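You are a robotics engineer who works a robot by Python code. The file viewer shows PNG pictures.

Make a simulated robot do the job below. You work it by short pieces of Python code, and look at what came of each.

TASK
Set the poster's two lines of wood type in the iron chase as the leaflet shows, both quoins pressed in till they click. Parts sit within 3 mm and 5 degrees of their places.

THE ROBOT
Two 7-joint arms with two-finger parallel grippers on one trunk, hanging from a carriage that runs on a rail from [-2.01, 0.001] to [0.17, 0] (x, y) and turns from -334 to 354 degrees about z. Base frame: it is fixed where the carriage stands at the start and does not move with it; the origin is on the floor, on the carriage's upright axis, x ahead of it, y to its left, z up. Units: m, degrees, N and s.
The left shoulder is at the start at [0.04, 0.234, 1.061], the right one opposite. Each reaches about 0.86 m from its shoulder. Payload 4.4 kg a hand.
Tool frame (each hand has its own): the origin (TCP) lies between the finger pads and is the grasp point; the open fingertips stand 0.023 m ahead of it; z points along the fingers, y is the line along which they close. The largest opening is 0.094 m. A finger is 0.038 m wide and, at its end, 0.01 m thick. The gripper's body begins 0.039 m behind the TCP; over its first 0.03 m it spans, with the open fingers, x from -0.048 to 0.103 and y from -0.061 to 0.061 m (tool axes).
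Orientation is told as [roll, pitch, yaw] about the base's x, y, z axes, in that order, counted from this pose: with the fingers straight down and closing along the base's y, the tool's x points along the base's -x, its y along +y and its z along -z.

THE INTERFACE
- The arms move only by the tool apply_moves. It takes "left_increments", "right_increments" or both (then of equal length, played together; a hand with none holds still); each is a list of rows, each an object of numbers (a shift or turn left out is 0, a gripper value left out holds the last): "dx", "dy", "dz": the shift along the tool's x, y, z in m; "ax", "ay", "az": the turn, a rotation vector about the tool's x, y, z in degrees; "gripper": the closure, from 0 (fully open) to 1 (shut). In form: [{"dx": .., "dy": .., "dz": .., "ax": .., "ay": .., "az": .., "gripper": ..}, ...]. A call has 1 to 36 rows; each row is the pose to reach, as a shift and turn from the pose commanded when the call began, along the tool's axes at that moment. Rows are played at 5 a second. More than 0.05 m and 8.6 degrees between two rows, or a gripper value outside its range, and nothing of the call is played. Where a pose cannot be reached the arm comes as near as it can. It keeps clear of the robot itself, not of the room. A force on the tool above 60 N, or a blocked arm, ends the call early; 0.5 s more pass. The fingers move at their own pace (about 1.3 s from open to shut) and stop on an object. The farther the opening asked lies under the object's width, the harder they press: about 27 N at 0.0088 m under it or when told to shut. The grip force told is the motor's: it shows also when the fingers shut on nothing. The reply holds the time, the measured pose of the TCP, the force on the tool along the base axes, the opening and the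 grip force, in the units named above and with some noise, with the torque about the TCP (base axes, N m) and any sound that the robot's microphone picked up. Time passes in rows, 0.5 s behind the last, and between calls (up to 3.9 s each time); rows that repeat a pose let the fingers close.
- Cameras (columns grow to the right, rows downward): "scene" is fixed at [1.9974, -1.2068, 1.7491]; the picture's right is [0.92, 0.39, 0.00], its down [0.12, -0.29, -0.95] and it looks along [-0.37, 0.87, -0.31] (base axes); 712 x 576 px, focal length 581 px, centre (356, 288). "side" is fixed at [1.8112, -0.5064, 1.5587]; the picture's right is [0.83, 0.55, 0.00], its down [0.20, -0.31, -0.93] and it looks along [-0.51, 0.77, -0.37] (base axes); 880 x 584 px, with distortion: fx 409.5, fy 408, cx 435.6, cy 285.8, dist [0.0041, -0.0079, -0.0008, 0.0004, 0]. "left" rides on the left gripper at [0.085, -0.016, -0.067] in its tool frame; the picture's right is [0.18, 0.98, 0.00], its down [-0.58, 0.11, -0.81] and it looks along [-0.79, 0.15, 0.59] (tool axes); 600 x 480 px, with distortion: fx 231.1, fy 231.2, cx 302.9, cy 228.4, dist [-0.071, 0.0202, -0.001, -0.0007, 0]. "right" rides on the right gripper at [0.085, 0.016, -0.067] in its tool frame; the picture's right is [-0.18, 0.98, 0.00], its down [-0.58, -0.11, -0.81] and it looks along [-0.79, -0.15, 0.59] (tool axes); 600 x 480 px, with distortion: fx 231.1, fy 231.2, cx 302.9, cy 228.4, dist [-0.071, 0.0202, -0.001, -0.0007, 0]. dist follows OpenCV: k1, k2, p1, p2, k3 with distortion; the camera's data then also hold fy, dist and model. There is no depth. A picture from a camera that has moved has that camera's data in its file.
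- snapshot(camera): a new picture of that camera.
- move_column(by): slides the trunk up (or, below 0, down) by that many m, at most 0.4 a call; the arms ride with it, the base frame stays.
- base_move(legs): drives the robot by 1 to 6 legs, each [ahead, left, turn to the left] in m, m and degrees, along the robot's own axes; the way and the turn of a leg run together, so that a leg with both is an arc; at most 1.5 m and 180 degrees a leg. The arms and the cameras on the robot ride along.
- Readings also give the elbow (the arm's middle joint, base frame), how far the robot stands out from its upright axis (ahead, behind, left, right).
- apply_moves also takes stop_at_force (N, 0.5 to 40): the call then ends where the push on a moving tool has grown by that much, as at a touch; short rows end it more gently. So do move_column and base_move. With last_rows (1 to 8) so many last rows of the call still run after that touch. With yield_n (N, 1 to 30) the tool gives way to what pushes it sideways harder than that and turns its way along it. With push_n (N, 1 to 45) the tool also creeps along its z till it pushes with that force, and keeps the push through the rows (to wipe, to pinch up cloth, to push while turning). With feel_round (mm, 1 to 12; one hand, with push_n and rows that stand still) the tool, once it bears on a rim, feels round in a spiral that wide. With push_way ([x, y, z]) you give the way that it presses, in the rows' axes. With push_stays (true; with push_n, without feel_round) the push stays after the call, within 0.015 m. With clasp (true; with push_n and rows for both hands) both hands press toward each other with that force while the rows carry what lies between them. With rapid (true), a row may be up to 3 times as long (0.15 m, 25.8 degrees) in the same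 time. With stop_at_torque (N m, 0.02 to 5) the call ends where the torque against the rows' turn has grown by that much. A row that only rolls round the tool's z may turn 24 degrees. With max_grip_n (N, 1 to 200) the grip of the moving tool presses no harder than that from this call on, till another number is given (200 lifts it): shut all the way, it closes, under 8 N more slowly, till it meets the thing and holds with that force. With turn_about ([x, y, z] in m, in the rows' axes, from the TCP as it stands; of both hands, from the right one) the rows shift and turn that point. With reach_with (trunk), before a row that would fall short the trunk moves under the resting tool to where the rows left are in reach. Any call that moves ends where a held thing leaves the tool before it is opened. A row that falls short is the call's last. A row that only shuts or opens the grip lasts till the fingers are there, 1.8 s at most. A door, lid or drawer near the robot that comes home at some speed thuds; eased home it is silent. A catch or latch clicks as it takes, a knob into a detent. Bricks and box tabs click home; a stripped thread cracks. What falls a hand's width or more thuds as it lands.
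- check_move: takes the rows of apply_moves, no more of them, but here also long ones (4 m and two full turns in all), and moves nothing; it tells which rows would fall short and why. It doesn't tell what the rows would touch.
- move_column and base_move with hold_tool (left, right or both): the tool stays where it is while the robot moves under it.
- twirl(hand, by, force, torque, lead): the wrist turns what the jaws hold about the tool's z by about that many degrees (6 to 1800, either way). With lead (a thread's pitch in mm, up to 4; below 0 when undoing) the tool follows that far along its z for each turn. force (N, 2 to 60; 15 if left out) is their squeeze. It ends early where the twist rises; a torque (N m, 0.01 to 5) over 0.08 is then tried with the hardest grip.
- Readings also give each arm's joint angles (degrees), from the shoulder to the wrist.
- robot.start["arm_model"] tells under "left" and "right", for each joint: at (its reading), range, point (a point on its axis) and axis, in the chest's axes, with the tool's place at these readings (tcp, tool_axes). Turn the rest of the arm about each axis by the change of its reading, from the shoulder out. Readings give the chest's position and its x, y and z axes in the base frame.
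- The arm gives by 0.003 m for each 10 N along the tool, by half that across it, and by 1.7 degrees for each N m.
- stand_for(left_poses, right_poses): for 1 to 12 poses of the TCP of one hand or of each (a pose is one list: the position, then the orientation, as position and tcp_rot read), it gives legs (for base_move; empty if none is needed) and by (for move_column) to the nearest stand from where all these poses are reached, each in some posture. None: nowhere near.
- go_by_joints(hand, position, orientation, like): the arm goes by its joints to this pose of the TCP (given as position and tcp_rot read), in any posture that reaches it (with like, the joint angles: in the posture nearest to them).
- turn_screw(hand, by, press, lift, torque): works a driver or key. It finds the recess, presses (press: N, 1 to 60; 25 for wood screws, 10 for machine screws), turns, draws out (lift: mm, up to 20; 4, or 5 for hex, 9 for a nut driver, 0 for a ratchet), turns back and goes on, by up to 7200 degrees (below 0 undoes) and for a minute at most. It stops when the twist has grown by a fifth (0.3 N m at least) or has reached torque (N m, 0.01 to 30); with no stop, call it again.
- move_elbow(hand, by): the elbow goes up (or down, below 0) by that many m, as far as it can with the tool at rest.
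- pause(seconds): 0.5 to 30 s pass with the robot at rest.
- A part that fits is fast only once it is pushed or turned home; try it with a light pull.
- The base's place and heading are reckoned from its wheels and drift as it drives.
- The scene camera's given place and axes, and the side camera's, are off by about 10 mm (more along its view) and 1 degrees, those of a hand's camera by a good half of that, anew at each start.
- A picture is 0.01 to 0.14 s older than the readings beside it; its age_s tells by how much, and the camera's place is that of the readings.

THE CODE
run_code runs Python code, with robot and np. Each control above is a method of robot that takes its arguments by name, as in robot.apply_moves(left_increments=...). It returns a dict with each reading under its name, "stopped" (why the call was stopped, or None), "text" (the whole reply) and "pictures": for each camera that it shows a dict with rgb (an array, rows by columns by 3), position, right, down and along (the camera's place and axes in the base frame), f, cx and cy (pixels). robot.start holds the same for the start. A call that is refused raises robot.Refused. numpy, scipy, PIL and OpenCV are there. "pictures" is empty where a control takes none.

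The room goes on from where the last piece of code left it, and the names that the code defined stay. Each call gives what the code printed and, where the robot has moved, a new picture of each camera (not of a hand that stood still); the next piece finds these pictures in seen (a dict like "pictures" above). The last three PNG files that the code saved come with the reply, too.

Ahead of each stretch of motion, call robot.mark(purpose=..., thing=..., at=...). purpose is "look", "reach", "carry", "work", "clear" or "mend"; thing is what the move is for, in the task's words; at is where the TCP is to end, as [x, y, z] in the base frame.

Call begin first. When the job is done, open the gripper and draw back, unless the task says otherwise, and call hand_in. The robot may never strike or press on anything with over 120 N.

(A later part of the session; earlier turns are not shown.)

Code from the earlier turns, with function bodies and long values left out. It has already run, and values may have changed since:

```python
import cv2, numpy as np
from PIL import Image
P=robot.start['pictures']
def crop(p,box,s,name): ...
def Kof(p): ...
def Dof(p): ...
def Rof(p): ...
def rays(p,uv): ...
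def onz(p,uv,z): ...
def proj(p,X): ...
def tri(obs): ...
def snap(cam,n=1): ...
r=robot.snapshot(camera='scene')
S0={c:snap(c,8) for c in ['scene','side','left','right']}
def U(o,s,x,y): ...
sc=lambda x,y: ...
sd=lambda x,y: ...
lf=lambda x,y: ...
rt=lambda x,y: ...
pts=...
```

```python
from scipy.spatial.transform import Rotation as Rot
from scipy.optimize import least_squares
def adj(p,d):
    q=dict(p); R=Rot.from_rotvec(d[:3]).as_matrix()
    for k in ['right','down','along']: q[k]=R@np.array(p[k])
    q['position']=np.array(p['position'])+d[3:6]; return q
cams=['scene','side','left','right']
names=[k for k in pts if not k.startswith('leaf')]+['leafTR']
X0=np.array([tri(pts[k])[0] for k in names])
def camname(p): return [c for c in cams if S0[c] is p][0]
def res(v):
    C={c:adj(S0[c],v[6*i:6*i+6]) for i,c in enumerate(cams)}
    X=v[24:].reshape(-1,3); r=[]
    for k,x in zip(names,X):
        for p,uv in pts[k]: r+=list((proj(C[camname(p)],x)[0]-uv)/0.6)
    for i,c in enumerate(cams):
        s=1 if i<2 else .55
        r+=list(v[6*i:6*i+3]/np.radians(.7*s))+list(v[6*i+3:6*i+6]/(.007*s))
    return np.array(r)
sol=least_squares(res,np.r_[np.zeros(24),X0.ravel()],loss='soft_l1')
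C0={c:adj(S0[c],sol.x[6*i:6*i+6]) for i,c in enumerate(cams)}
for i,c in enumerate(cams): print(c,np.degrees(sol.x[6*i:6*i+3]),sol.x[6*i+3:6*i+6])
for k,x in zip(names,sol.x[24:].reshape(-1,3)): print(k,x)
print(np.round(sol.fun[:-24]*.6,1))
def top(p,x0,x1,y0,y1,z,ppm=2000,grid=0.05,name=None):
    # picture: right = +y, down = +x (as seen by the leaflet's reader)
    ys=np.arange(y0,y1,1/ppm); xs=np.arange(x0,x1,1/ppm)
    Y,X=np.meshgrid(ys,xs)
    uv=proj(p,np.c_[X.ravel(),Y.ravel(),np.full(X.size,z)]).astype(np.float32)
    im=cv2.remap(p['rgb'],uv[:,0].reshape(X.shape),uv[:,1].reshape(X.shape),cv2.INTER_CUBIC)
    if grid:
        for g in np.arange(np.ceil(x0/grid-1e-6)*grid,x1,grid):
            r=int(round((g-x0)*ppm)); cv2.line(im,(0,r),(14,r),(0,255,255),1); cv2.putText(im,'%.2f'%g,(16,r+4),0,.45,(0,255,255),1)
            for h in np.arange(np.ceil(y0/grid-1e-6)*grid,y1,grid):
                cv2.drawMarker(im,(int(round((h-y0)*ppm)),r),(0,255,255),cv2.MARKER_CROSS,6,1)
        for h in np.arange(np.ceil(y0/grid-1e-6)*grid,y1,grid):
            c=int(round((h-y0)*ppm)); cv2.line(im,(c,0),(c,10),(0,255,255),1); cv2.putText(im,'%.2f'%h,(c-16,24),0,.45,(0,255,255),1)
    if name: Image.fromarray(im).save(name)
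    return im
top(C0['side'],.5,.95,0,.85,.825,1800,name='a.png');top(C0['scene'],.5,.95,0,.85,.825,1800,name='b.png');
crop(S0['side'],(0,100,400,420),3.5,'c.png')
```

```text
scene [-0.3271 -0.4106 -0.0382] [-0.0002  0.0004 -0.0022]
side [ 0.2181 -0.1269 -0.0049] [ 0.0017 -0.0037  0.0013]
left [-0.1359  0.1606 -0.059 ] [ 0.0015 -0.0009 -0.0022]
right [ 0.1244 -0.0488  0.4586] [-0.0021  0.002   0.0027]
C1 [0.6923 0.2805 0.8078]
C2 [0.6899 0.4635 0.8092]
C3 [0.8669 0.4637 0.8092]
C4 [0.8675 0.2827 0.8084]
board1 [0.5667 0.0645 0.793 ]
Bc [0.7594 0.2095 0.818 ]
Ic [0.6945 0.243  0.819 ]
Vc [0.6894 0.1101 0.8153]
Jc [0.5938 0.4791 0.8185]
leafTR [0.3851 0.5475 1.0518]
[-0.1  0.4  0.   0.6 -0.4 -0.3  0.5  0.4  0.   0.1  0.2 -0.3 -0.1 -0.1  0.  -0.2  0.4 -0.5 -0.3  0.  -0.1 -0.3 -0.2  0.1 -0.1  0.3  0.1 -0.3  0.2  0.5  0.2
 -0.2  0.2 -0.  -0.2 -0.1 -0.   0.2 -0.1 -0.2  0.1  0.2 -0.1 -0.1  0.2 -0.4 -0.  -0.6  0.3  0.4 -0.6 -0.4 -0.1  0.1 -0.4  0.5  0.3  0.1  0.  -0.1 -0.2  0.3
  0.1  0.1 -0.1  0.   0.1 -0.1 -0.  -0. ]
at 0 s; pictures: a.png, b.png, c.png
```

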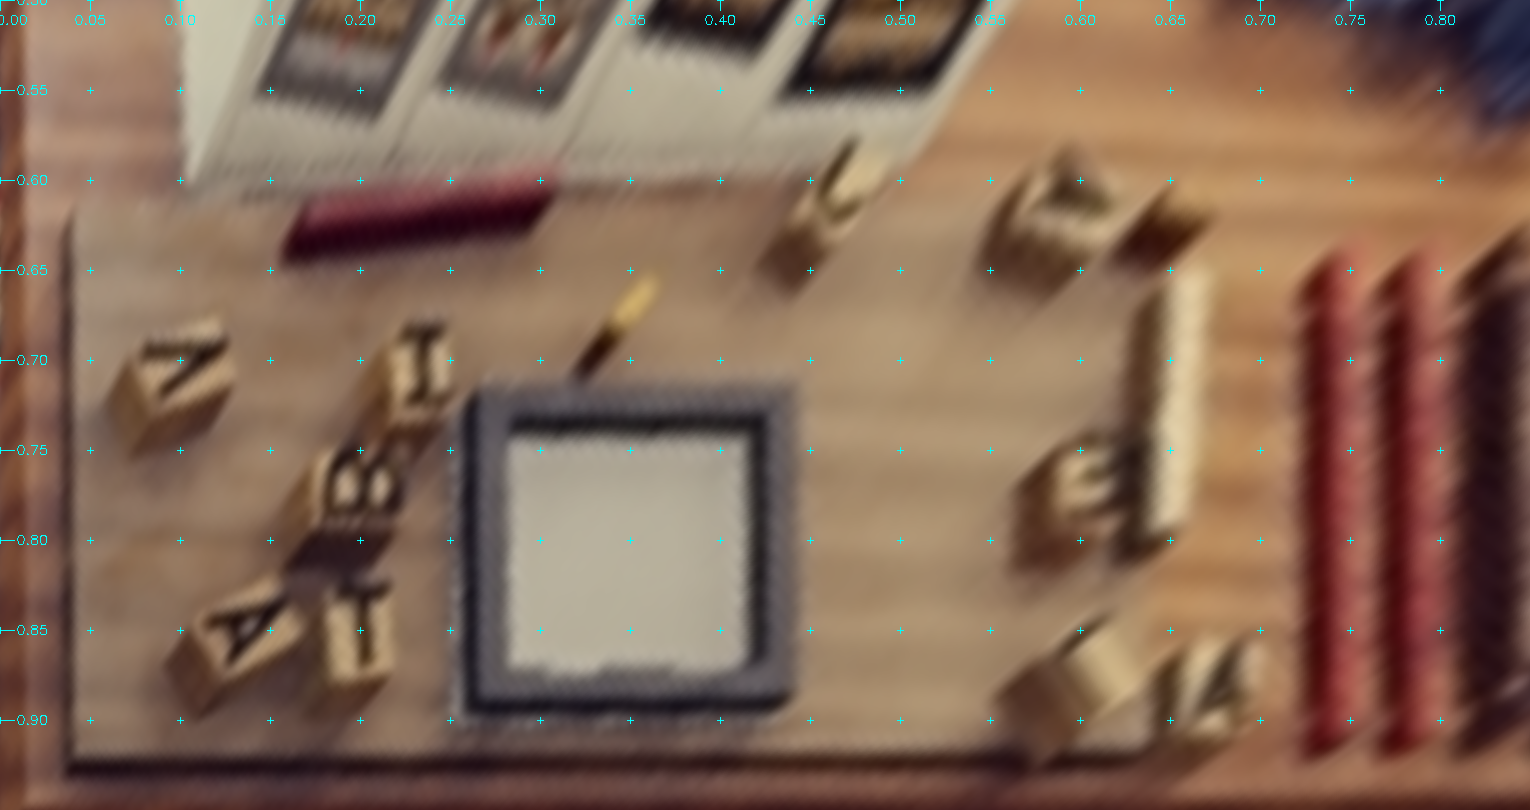

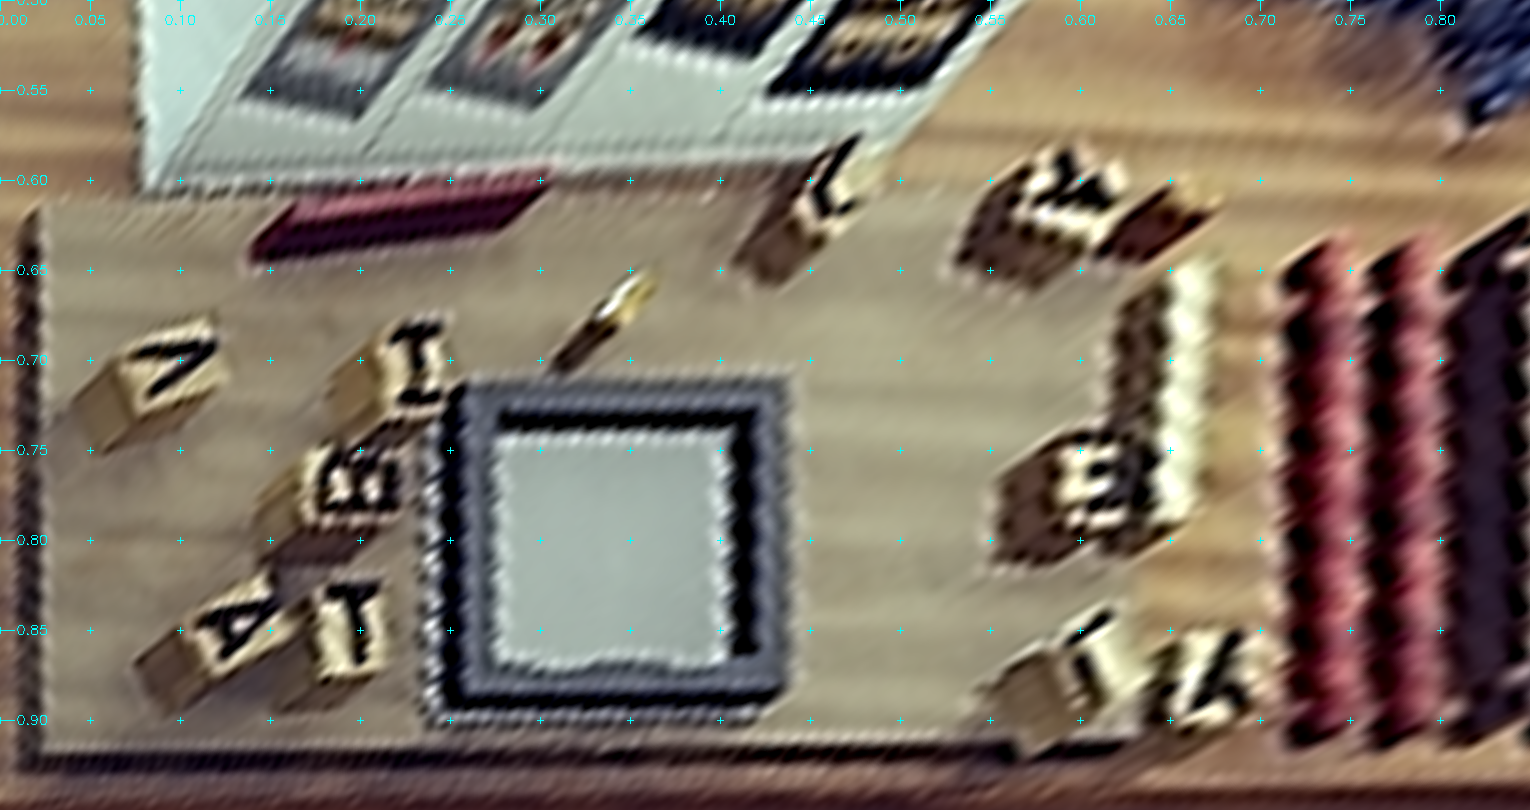

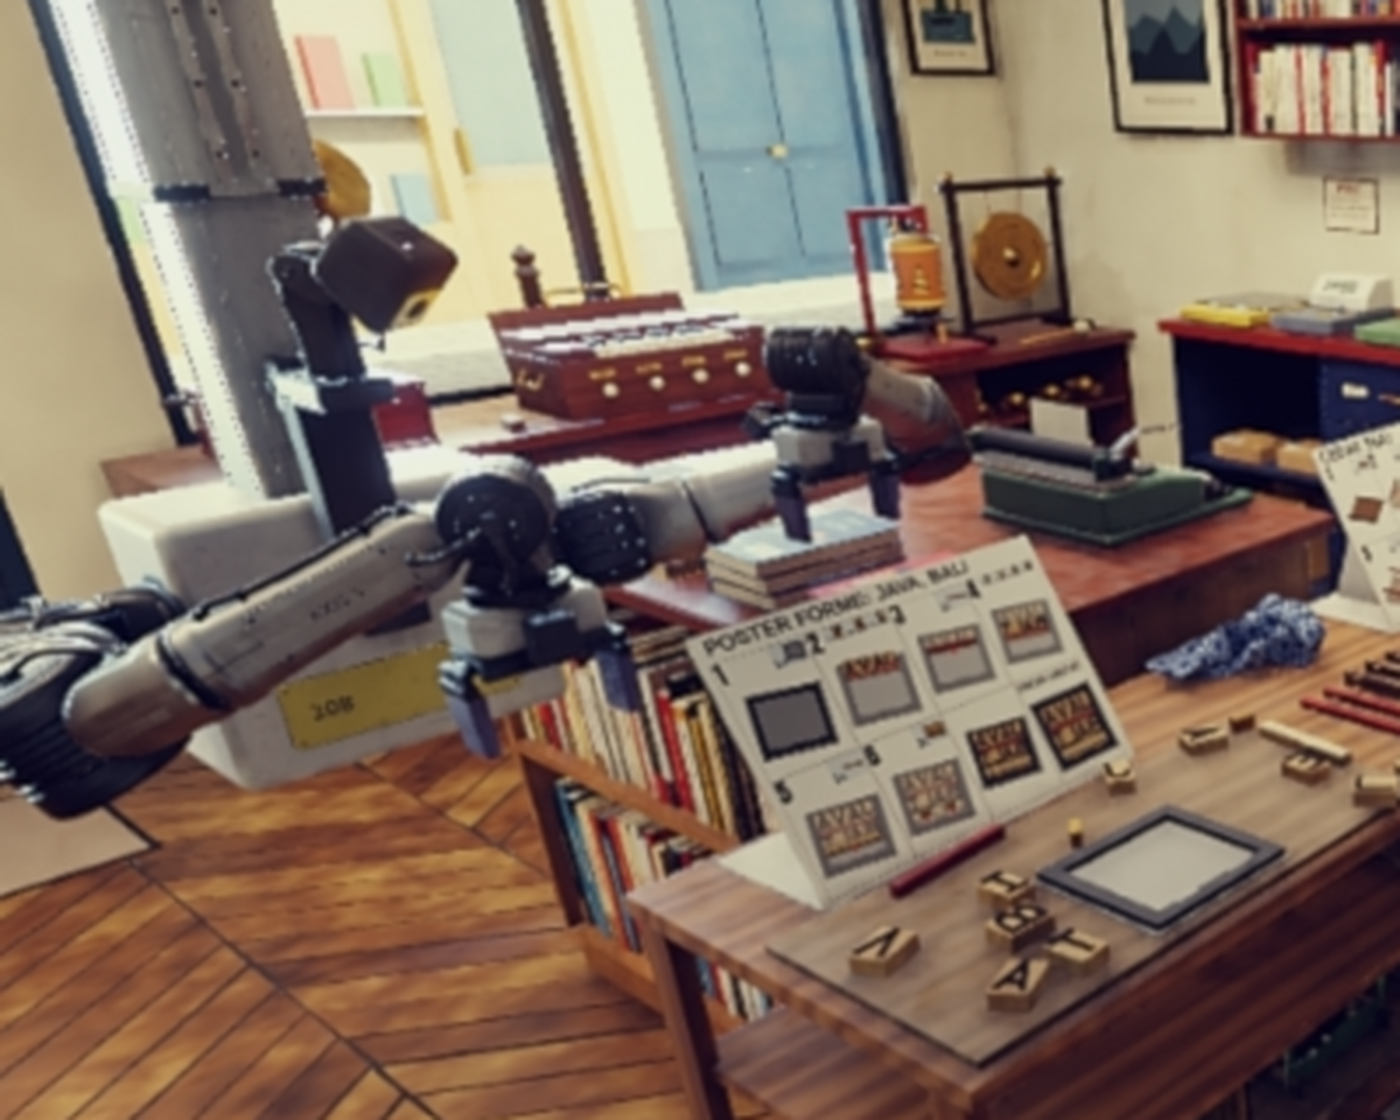

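```python
R0=np.diag([-1.,1,-1])
def rpy2R(rpy): return Rot.from_euler('xyz',rpy,degrees=True).as_matrix()@R0
def R2rpy(R): return Rot.from_matrix(R@R0).as_euler('xyz',degrees=True)
AM=robot.start['arm_model']['left']
def fk(q):
    R=np.eye(3);t=np.zeros(3);pp=[]
    for i in range(7):
        p=np.array(AM['point'][i]);a=np.array(AM['axis'][i]);a=a/np.linalg.norm(a)
        pp.append(R@p+t)
        Ri=Rot.from_rotvec(a*np.radians(q[i]-AM['at'][i])).as_matrix()
        t=R@(p-Ri@p)+t;R=R@Ri
    return R@np.array(AM['tcp'])+t,R@np.array(AM['tool_axes']).T,np.array(pp)
for e in [2,10,20,30,40,60]:
    q=np.array(AM['at']);q[3]=e;_,_,pp=fk(q);print(e,np.linalg.norm(pp[5]-pp[1]))
for poses in ([[.78,.37,.83,0,0,90]],[[.86,.685,.83,0,0,0]],[[.855,.63,.83,0,0,0]],[[.86,.685,.83,15,-15,0]],[[.86,.685,.83,15,-15,0],[.78,.37,.83,0,0,90],[.69,.11,.83,0,0,0]]):
    print(poses,robot.stand_for(left_poses=poses))
print(robot.check_move(left_increments=[{'dx':-.3,'dz':0}]))
# table corners and trunk bottom
print(onz(C0['side'],[[630/3.5,100+897/3.5],[275,410],[495,270]],.79))
d=rays(C0['side'],[[250/3.5,100+785/3.5],[560/3.5,100+695/3.5]]);o=C0['side']['position'];print(o+d*((.094-o[0])/d[:,0])[:,None])
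```

```text
2 0.7009950216142392
10 0.7028084148198115
20 0.7002839414060242
30 0.6924560096420108
40 0.6793850955780067
60 0.6379586055174701
[[0.78, 0.37, 0.83, 0, 0, 90]] {'stopped': None, 'text': 'legs: [[0.15, -0.0001, 0.0], [0.0, 0.0, -15.0]]\nby: 0.0', 'legs': [[0.15, -0.0001, 0.0], [0.0, 0.0, -15.0]], 'by': 0.0, 'pictures': {}}
[[0.86, 0.685, 0.83, 0, 0, 0]] {'stopped': None, 'text': 'legs: None\nby: None', 'legs': None, 'by': None, 'pictures': {}}
[[0.855, 0.63, 0.83, 0, 0, 0]] {'stopped': None, 'text': 'legs: None\nby: None', 'legs': None, 'by': None, 'pictures': {}}
[[0.86, 0.685, 0.83, 15, -15, 0]] {'stopped': None, 'text': 'legs: None\nby: None', 'legs': None, 'by': None, 'pictures': {}}
[[0.86, 0.685, 0.83, 15, -15, 0], [0.78, 0.37, 0.83, 0, 0, 90], [0.69, 0.11, 0.83, 0, 0, 0]] {'stopped': None, 'text': 'legs: None\nby: None', 'legs': None, 'by': None, 'pictures': {}}
{'stopped': None, 'text': 'every row is in reach', 'every row is in reach': '', 'pictures': {}}
[[0.366  0.0392 0.79  ]
 [0.8958 0.0411 0.79  ]
 [0.8827 1.5111 0.79  ]]
[[ 0.094  -0.156   0.9214]
 [ 0.094   0.1256  0.9168]]
at 0 s; pictures: scene, side
```

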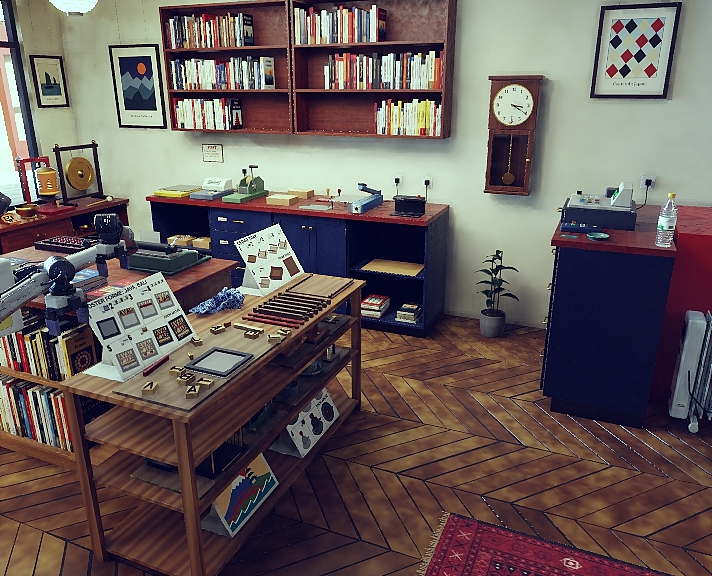

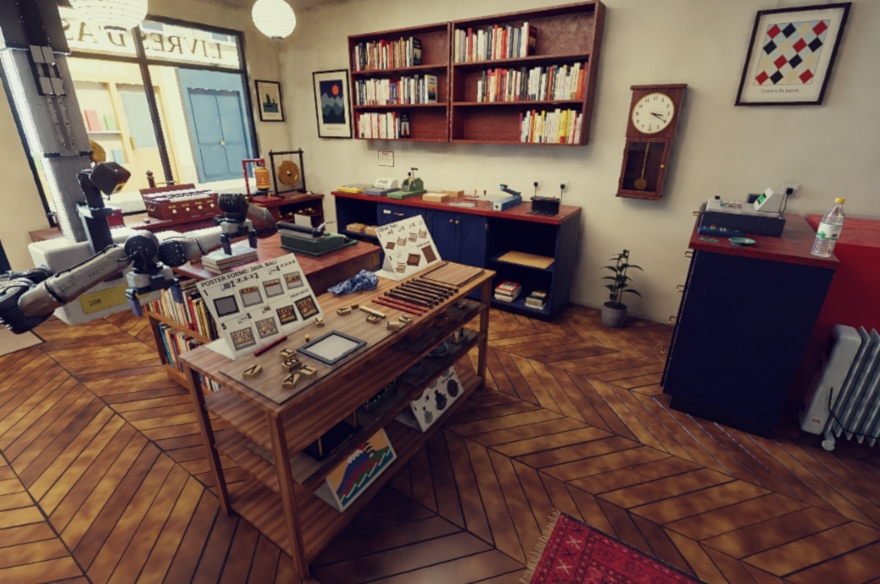

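```python
robot.mark(purpose='reach',thing='wood type and chase',at=[.667,.07,1.366])
r=robot.move_column(by=0.24); print(r['stopped'])
r=robot.base_move(legs=[[0.168,0,0],[0,0,-35]]); print(r['text'])
last=r
```

```text
None
t: 6.7
left_position: [0.6622, 0.0702, 1.3657]
left_tcp_rot: [0.0, 0.0, -35.1]
left_contact_force: [-0.1, -0.7, 0.7]
left_wrist_torque: [0.03, 0.02, 0.0]
left_gripper_width: 0.094
left_finger_force: 0.1
left_joint angles: [114.8, 68.3, -78.1, 118.8, 116.9, -115.1, 57.6]
left_elbow: [0.6484, 0.356, 1.3802]
right_position: [0.6055, -0.3767, 1.3302]
right_tcp_rot: [0.0, 0.0, -35.1]
right_contact_force: [0.1, -0.4, -0.9]
right_wrist_torque: [0.0, 0.0, 0.02]
right_gripper_width: 0.094
right_finger_force: 0.1
right_joint angles: [96.4, 14.2, -67.1, 74.2, 89.5, -115.2, 61.2]
right_elbow: [0.3287, -0.476, 1.3537]
trunk travel left (down, up): [-0.439, 0.331]
robot x, y, heading: [0.1653, -0.0027, -35.1]
stands out: [0.629, 0.094, 0.645, 0.379]
chest position: [0.1664, -0.0002, 1.3007]
chest axes: [[0.8179, -0.5754, 0.0], [0.5754, 0.8179, 0.0001], [0.0, -0.0001, 1.0]]
at 7 s; pictures: scene, right, left, side
```

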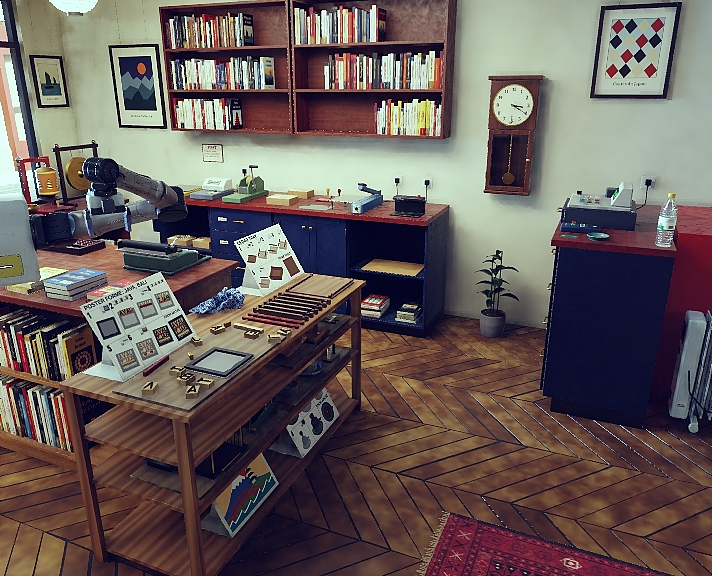

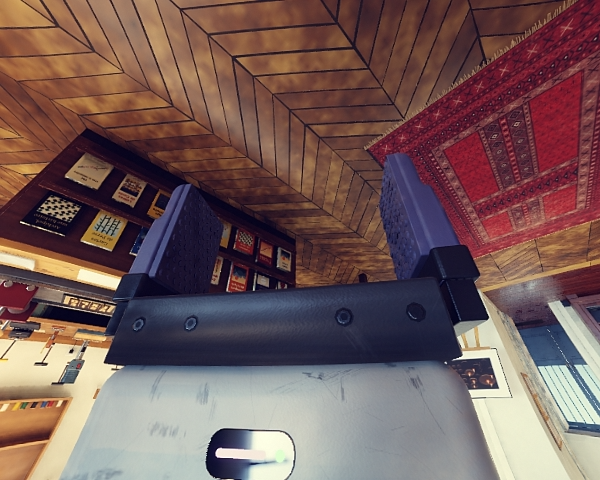

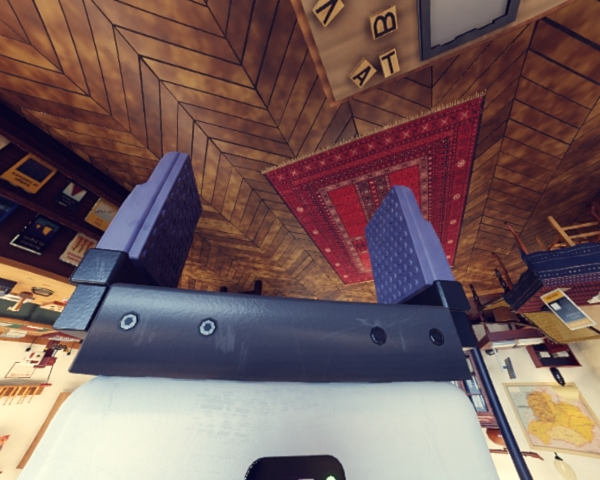

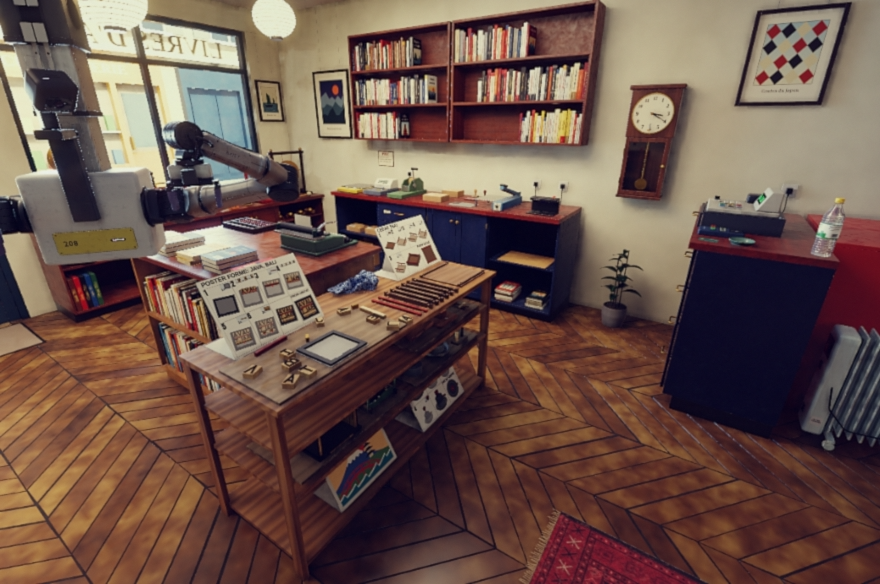

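```python
ps=[robot.snapshot(camera='left')['pictures']['left'] for i in range(6)]
for p in ps: print(p['position'],p['right'],p['along'],p['age_s'])
Rt=rpy2R(last['left_tcp_rot']);pt=np.array(last['left_position'])
print(Rt.T@(ps[0]['position']-pt)); print(Rof(ps[0])@Rt)
Rt0=rpy2R(robot.start['left_tcp_rot']);print(Rt0.T@(P['left']['position']-robot.start['left_position']));print(Rof(P['left'])@Rt0)
print(Rof(S0['left'])@Rt0, S0['left']['position'])
print(last['left_position'],type(last['left_position']))
```

```text
[0.5851 0.1051 1.4325] [0.416  0.9094 0.0005] [ 0.7341 -0.3355 -0.5904] 0.096
[0.5851 0.1051 1.4325] [0.416  0.9094 0.0005] [ 0.7341 -0.3355 -0.5904] 0.096
[0.5851 0.1051 1.4325] [0.416  0.9094 0.0005] [ 0.7341 -0.3355 -0.5904] 0.096
[0.5851 0.1051 1.4325] [0.416  0.9094 0.0005] [ 0.7341 -0.3355 -0.5904] 0.096
[0.5851 0.1051 1.4325] [0.416  0.9094 0.0005] [ 0.7341 -0.3355 -0.5904] 0.096
[0.5851 0.1051 1.4325] [0.416  0.9094 0.0005] [ 0.7341 -0.3355 -0.5904] 0.096
[ 0.0831 -0.0158 -0.0668]
[[ 0.1826  0.9832 -0.0005]
 [-0.5806  0.1073 -0.8071]
 [-0.7935  0.1476  0.5904]]
[ 0.0834 -0.0157 -0.067 ]
[[ 0.1867  0.9824 -0.0003]
 [-0.5816  0.1103 -0.8059]
 [-0.7917  0.1507  0.5921]]
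[[ 0.1867  0.9824 -0.0003]
 [-0.5816  0.1103 -0.8059]
 [-0.7917  0.1507  0.5921]] [0.2828 0.327  1.1935]
[0.6622, 0.0702, 1.3657] <class 'list'>
at 7 s; pictures: none, as the robot has not moved
```

```python
TC=np.array([0.0832,-0.0158,-0.0669]); RC=Rot.from_matrix((Rof(ps[0])@Rt+Rof(P['left'])@Rt0)/2).as_matrix()
def simcam(pos,R):
    q=dict(S0['left']); q['position']=np.array(pos)+R@TC; M=RC@R.T
    q['right'],q['down'],q['along']=M; return q
LEAF=np.array([[.402,.13,1.045],[.385,.548,1.045],[.55,.545,.795],[.567,.125,.795]])
def simview(pos,rpy):
    c=simcam(pos,rpy2R(rpy)); im=seen['left']['rgb'].copy()
    for u in np.linspace(0,1,5):
        a=LEAF[0]*(1-u)+LEAF[1]*u;b=LEAF[3]*(1-u)+LEAF[2]*u
        cv2.polylines(im,[proj(c,np.linspace(a,b,20)).astype(np.int32)],False,(0,255,0),2)
    for u in [0,.1,.55,1]:
        a=LEAF[0]*(1-u)+LEAF[3]*u;b=LEAF[1]*(1-u)+LEAF[2]*u
        cv2.polylines(im,[proj(c,np.linspace(a,b,20)).astype(np.int32)],False,(0,255,0),2)
    for k,v in dict(J=[.594,.479,.818],A=[.59,.61,.818],q=[.66,.36,.818],R=[.6,.255,.81]).items():
        cv2.putText(im,k,tuple(proj(c,v)[0].astype(int).tolist()),0,.7,(255,255,0),2)
    return im
cands=[([.60,.40,1.05],[0,0,-170]),([.58,.42,1.0],[0,0,-165]),([.62,.45,1.05],[0,0,-150]),([.6,.42,1.08],[0,-10,-165])]
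ims=[simview(*c) for c in cands]
Image.fromarray(np.vstack([np.hstack(ims[:2]),np.hstack(ims[2:])])).save('a.png')
```

```text
at 7 s; pictures: a.png
```

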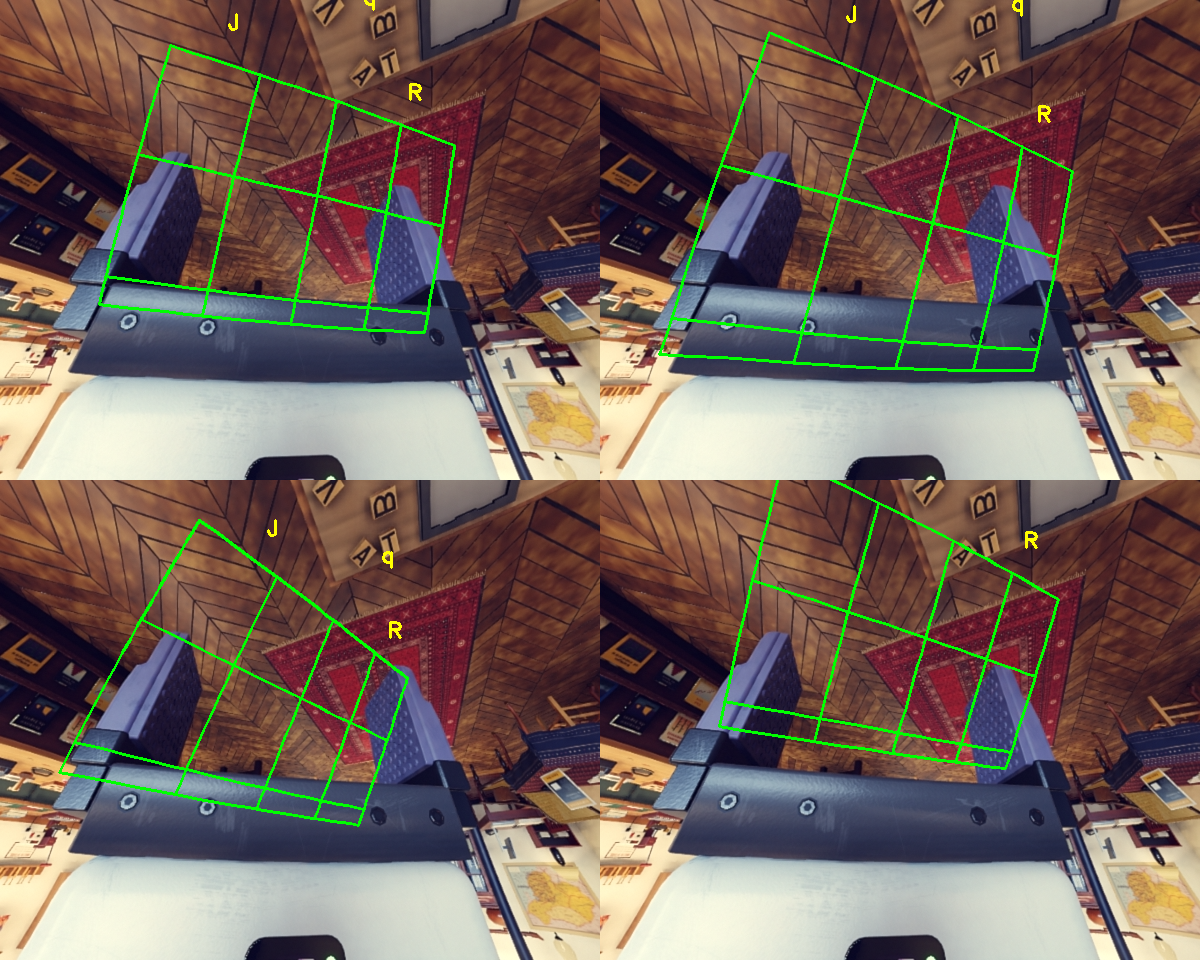

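```python
from scipy.spatial.transform import Slerp
class St: pass
st=St(); st.p=np.array(last['left_position']); st.R=rpy2R(last['left_tcp_rot']); st.g=0.; st.last=last
VIEWS=[]
def yawR(y): return rpy2R([0,0,y])
def gw(w): return float(np.clip(1-w/0.094,0,1))
def path(wps,v=0.04,w=8.0,blend=0.04,ease=True):
    # wps: (pos,R or None,g or None); corners are rounded
    Ps=[st.p];Rs=[st.R];Gs=[st.g]
    for p,R,g in wps:
        Ps.append(np.array(p,float));Rs.append(Rs[-1] if R is None else R);Gs.append(Gs[-1] if g is None else g)
    Ps=np.array(Ps);n=len(Ps);N=200
    u=np.linspace(0,n-1,(n-1)*N+1)
    D=np.c_[[np.interp(u,np.arange(n),Ps[:,k]) for k in range(3)]].T
    for i in range(1,n-1):
        la=np.linalg.norm(Ps[i]-Ps[i-1]);lb=np.linalg.norm(Ps[i+1]-Ps[i])
        if la<1e-6 or lb<1e-6 or blend<=0: continue
        a=int(N*min(.5,blend/la));b=int(N*min(.5,blend/lb))
        if a<1 or b<1: continue
        t=np.r_[np.linspace(0,.5,a+1),np.linspace(.5,1,b+1)[1:]][:,None]
        A=Ps[i]+(Ps[i-1]-Ps[i])*a/N;B=Ps[i]+(Ps[i+1]-Ps[i])*b/N
        D[i*N-a:i*N+b+1]=(1-t)**2*A+2*t*(1-t)*Ps[i]+t*t*B
    sl=Slerp(np.arange(n),Rot.from_matrix(np.array(Rs)));RR=sl(u)
    ds=np.maximum(np.linalg.norm(np.diff(D,axis=0),axis=1)/v,np.degrees((RR[:-1].inv()*RR[1:]).magnitude())/w)+1e-7
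    s=np.r_[0,np.cumsum(ds)];T=s[-1]
    if ease and T>1.5:
        m=int(np.ceil(T+1.2)); sp=np.ones(m); sp[0]=.55; sp[-1]=.4
        if m>3: sp[-2]=.85
    else: m=max(1,int(np.ceil(T-1e-3))); sp=np.ones(m)
    ss=np.cumsum(sp)/sp.sum()*T; uu=np.clip(np.interp(ss,s,u),0,n-1)
    return [(np.array([np.interp(x,u,D[:,k]) for k in range(3)]),sl([x]).as_matrix()[0],float(np.interp(x,np.arange(n),Gs))) for x in uu]
def torows(poses):
    rows=[]
    for p,R,g in poses:
        d=st.R.T@(p-st.p);a=np.degrees(Rot.from_matrix(st.R.T@R).as_rotvec())
        rows.append(dict(dx=float(d[0]),dy=float(d[1]),dz=float(d[2]),ax=float(a[0]),ay=float(a[1]),az=float(a[2]),gripper=float(g)))
    return rows
def brief(r):
    print('t',r['t'],'pos',r['left_position'],'rot',r['left_tcp_rot'],'F',r['left_contact_force'],'T',r['left_wrist_torque'],'w',r['left_gripper_width'],r['left_finger_force'])
    print('   q',r['left_joint angles'],'elbow',r['left_elbow'],'chest',r['chest position'],'stopped',r['stopped'])
    known=('t:','left_p','left_tcp','left_contact_force:','left_wrist_torque:','left_gripper_w','left_finger','left_joint','left_elbow','right_','trunk travel','robot x','stands out','chest')
    for l in r['text'].split('\n'):
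        if not l.startswith(known): print('   >>',l)
def play(poses,**kw):
    for i in range(0,len(poses),36):
        ch=poses[i:i+36]
        r=robot.apply_moves(left_increments=torows(ch),**kw); st.last=r
        if r['stopped'] or 'push_n' in kw or 'yield_n' in kw:
            st.p=np.array(r['left_position']);st.R=rpy2R(r['left_tcp_rot']);st.g=ch[-1][2]
            if np.degrees(Rot.from_matrix(st.R.T@ch[-1][1]).magnitude())<.6: st.R=ch[-1][1]
            break
        st.p,st.R,st.g=ch[-1]
    brief(r); print('   cmd',st.p,R2rpy(st.R)); return r
def go(wps,v=.04,w=8.,blend=.04,**kw): return play(path(wps,v,w,blend),**kw)
def check(wps): print(robot.check_move(left_increments=torows(path(wps)[-36:]))['text'])
def view(n=4,name=None):
    p=snap('left',n); p['tcp']=np.array(st.last['left_position']);p['R']=rpy2R(st.last['left_tcp_rot']);p['cmd']=(st.p.copy(),st.R.copy());p['w']=st.last['left_gripper_width'];p['q']=st.last['left_joint angles']
    VIEWS.append(p); print('view',len(VIEWS)-1)
    if name: crop(p,(0,0,600,320),2.5,name)
    return p
view()
wp=[([.60,.44,1.03],yawR(-160),0)]
check(wp)
robot.mark(purpose='reach',thing='wood type J',at=[.60,.44,1.03])
r=go(wp)
v=view(8)
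Image.fromarray(v['rgb'][:320][::-1,::-1].copy()).resize((1800,960),Image.LANCZOS).save('a.png')
```

```text
view 0
every row is in reach
t 10.5 pos [0.6012, 0.4375, 1.03] rot [0.0, -0.3, -159.8] F [-0.7, 0.4, -0.2] T [-0.02, 0.02, 0.01] w 0.094 0.1
   q [97.5, 135.4, -111.3, 122.0, 77.0, -79.6, -135.9] elbow [0.2988, 0.54, 1.2585] chest [0.1665, -0.0003, 1.3008] stopped None
   >> left joints allow a turn about the tool's z of: [40.0, -320.0]
   cmd [0.6  0.44 1.03] [   0.    0. -160.]
view 1
at 11 s; pictures: scene, left, side, a.png
```

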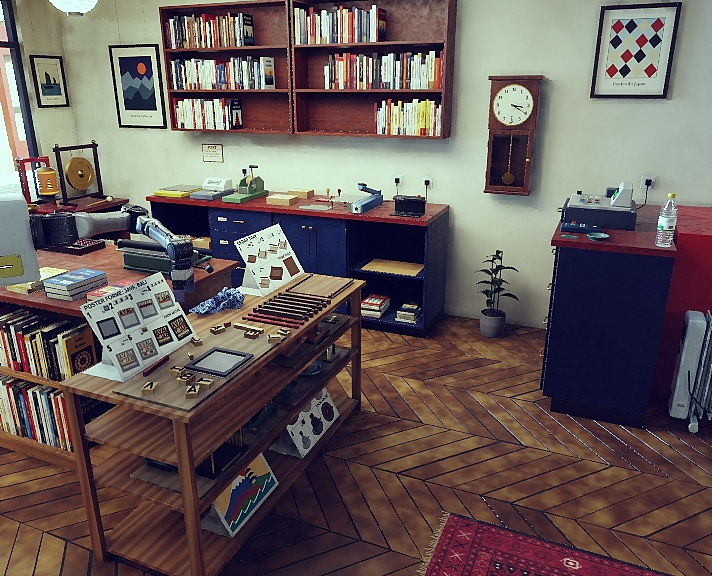

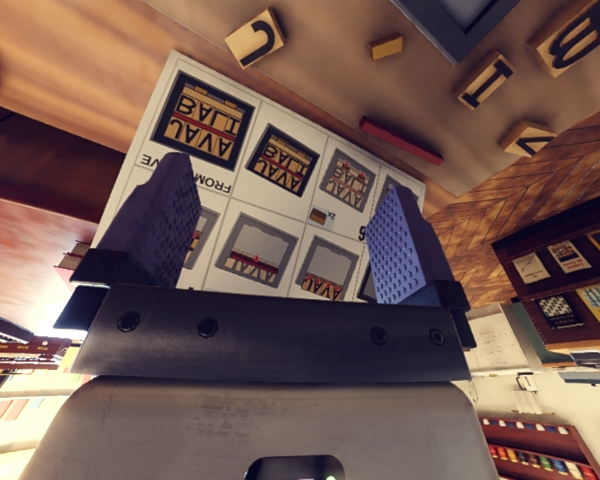

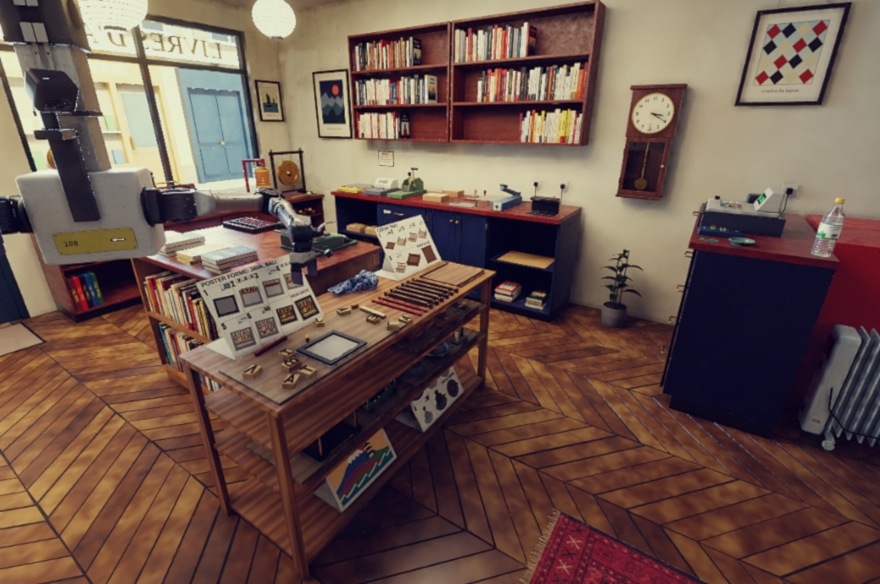

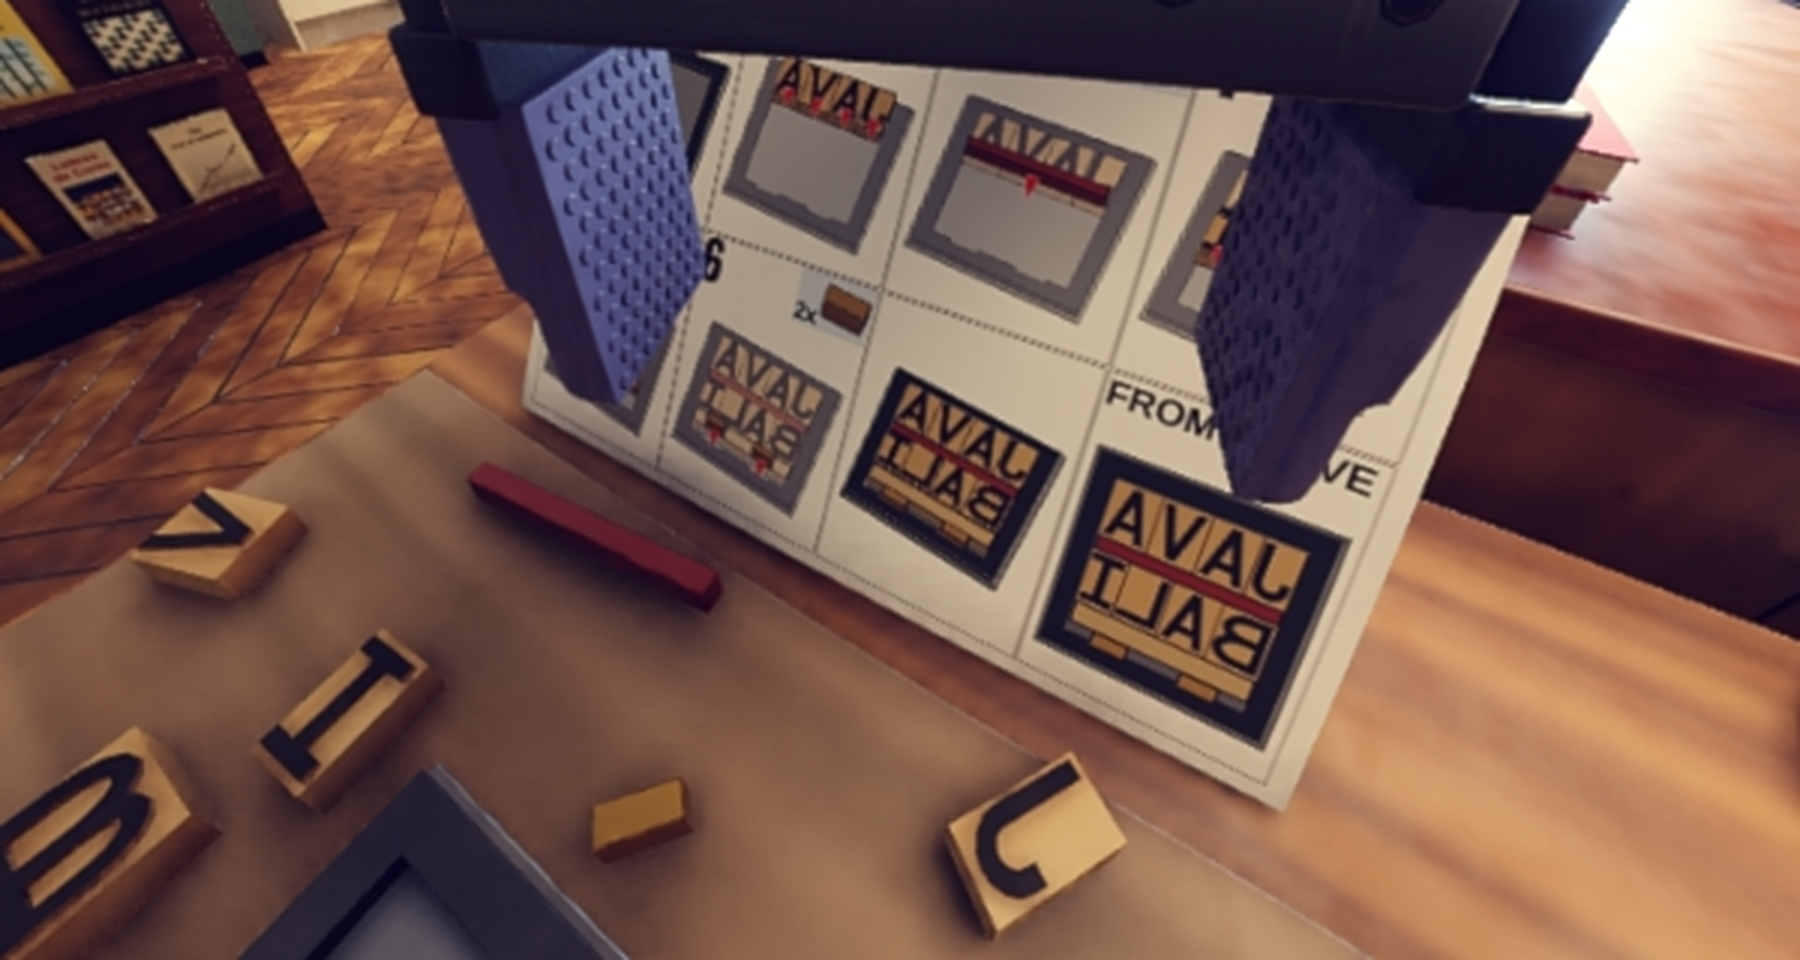

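```python
def fromflip(x,y): return [600-x/3-.5,320-y/3-.5]
def rect(v,quad,size=700,m=80):
    src=np.float32([fromflip(*q) for q in quad]);dst=np.float32([[m,m],[m+size,m],[m+size,m+size],[m,m+size]])
    return cv2.warpPerspective(v['rgb'],cv2.getPerspectiveTransform(src,dst),(size+2*m,size+2*m),flags=cv2.INTER_CUBIC)
a=rect(v,[(1098,448),(1348,537),(1262,748),(1036,637)],920,40)
Image.fromarray(a).save('a.png')
b=rect(v,[(712,320),(840,392),(793,517),(671,431)],450,230)
c=rect(v,[(897,368),(1062,455),(996,588),(841,494)],750,80)
Image.fromarray(np.hstack([b,c])).save('b.png')
b=rect(v,[(768,55),(913,105),(858,252),(724,190)],600,120)
c=rect(v,[(968,96),(1156,158),(1078,322),(905,243)],600,120)
Image.fromarray(np.hstack([b,c])).save('c.png')
```

```text
at 11 s; pictures: a.png, b.png, c.png
```

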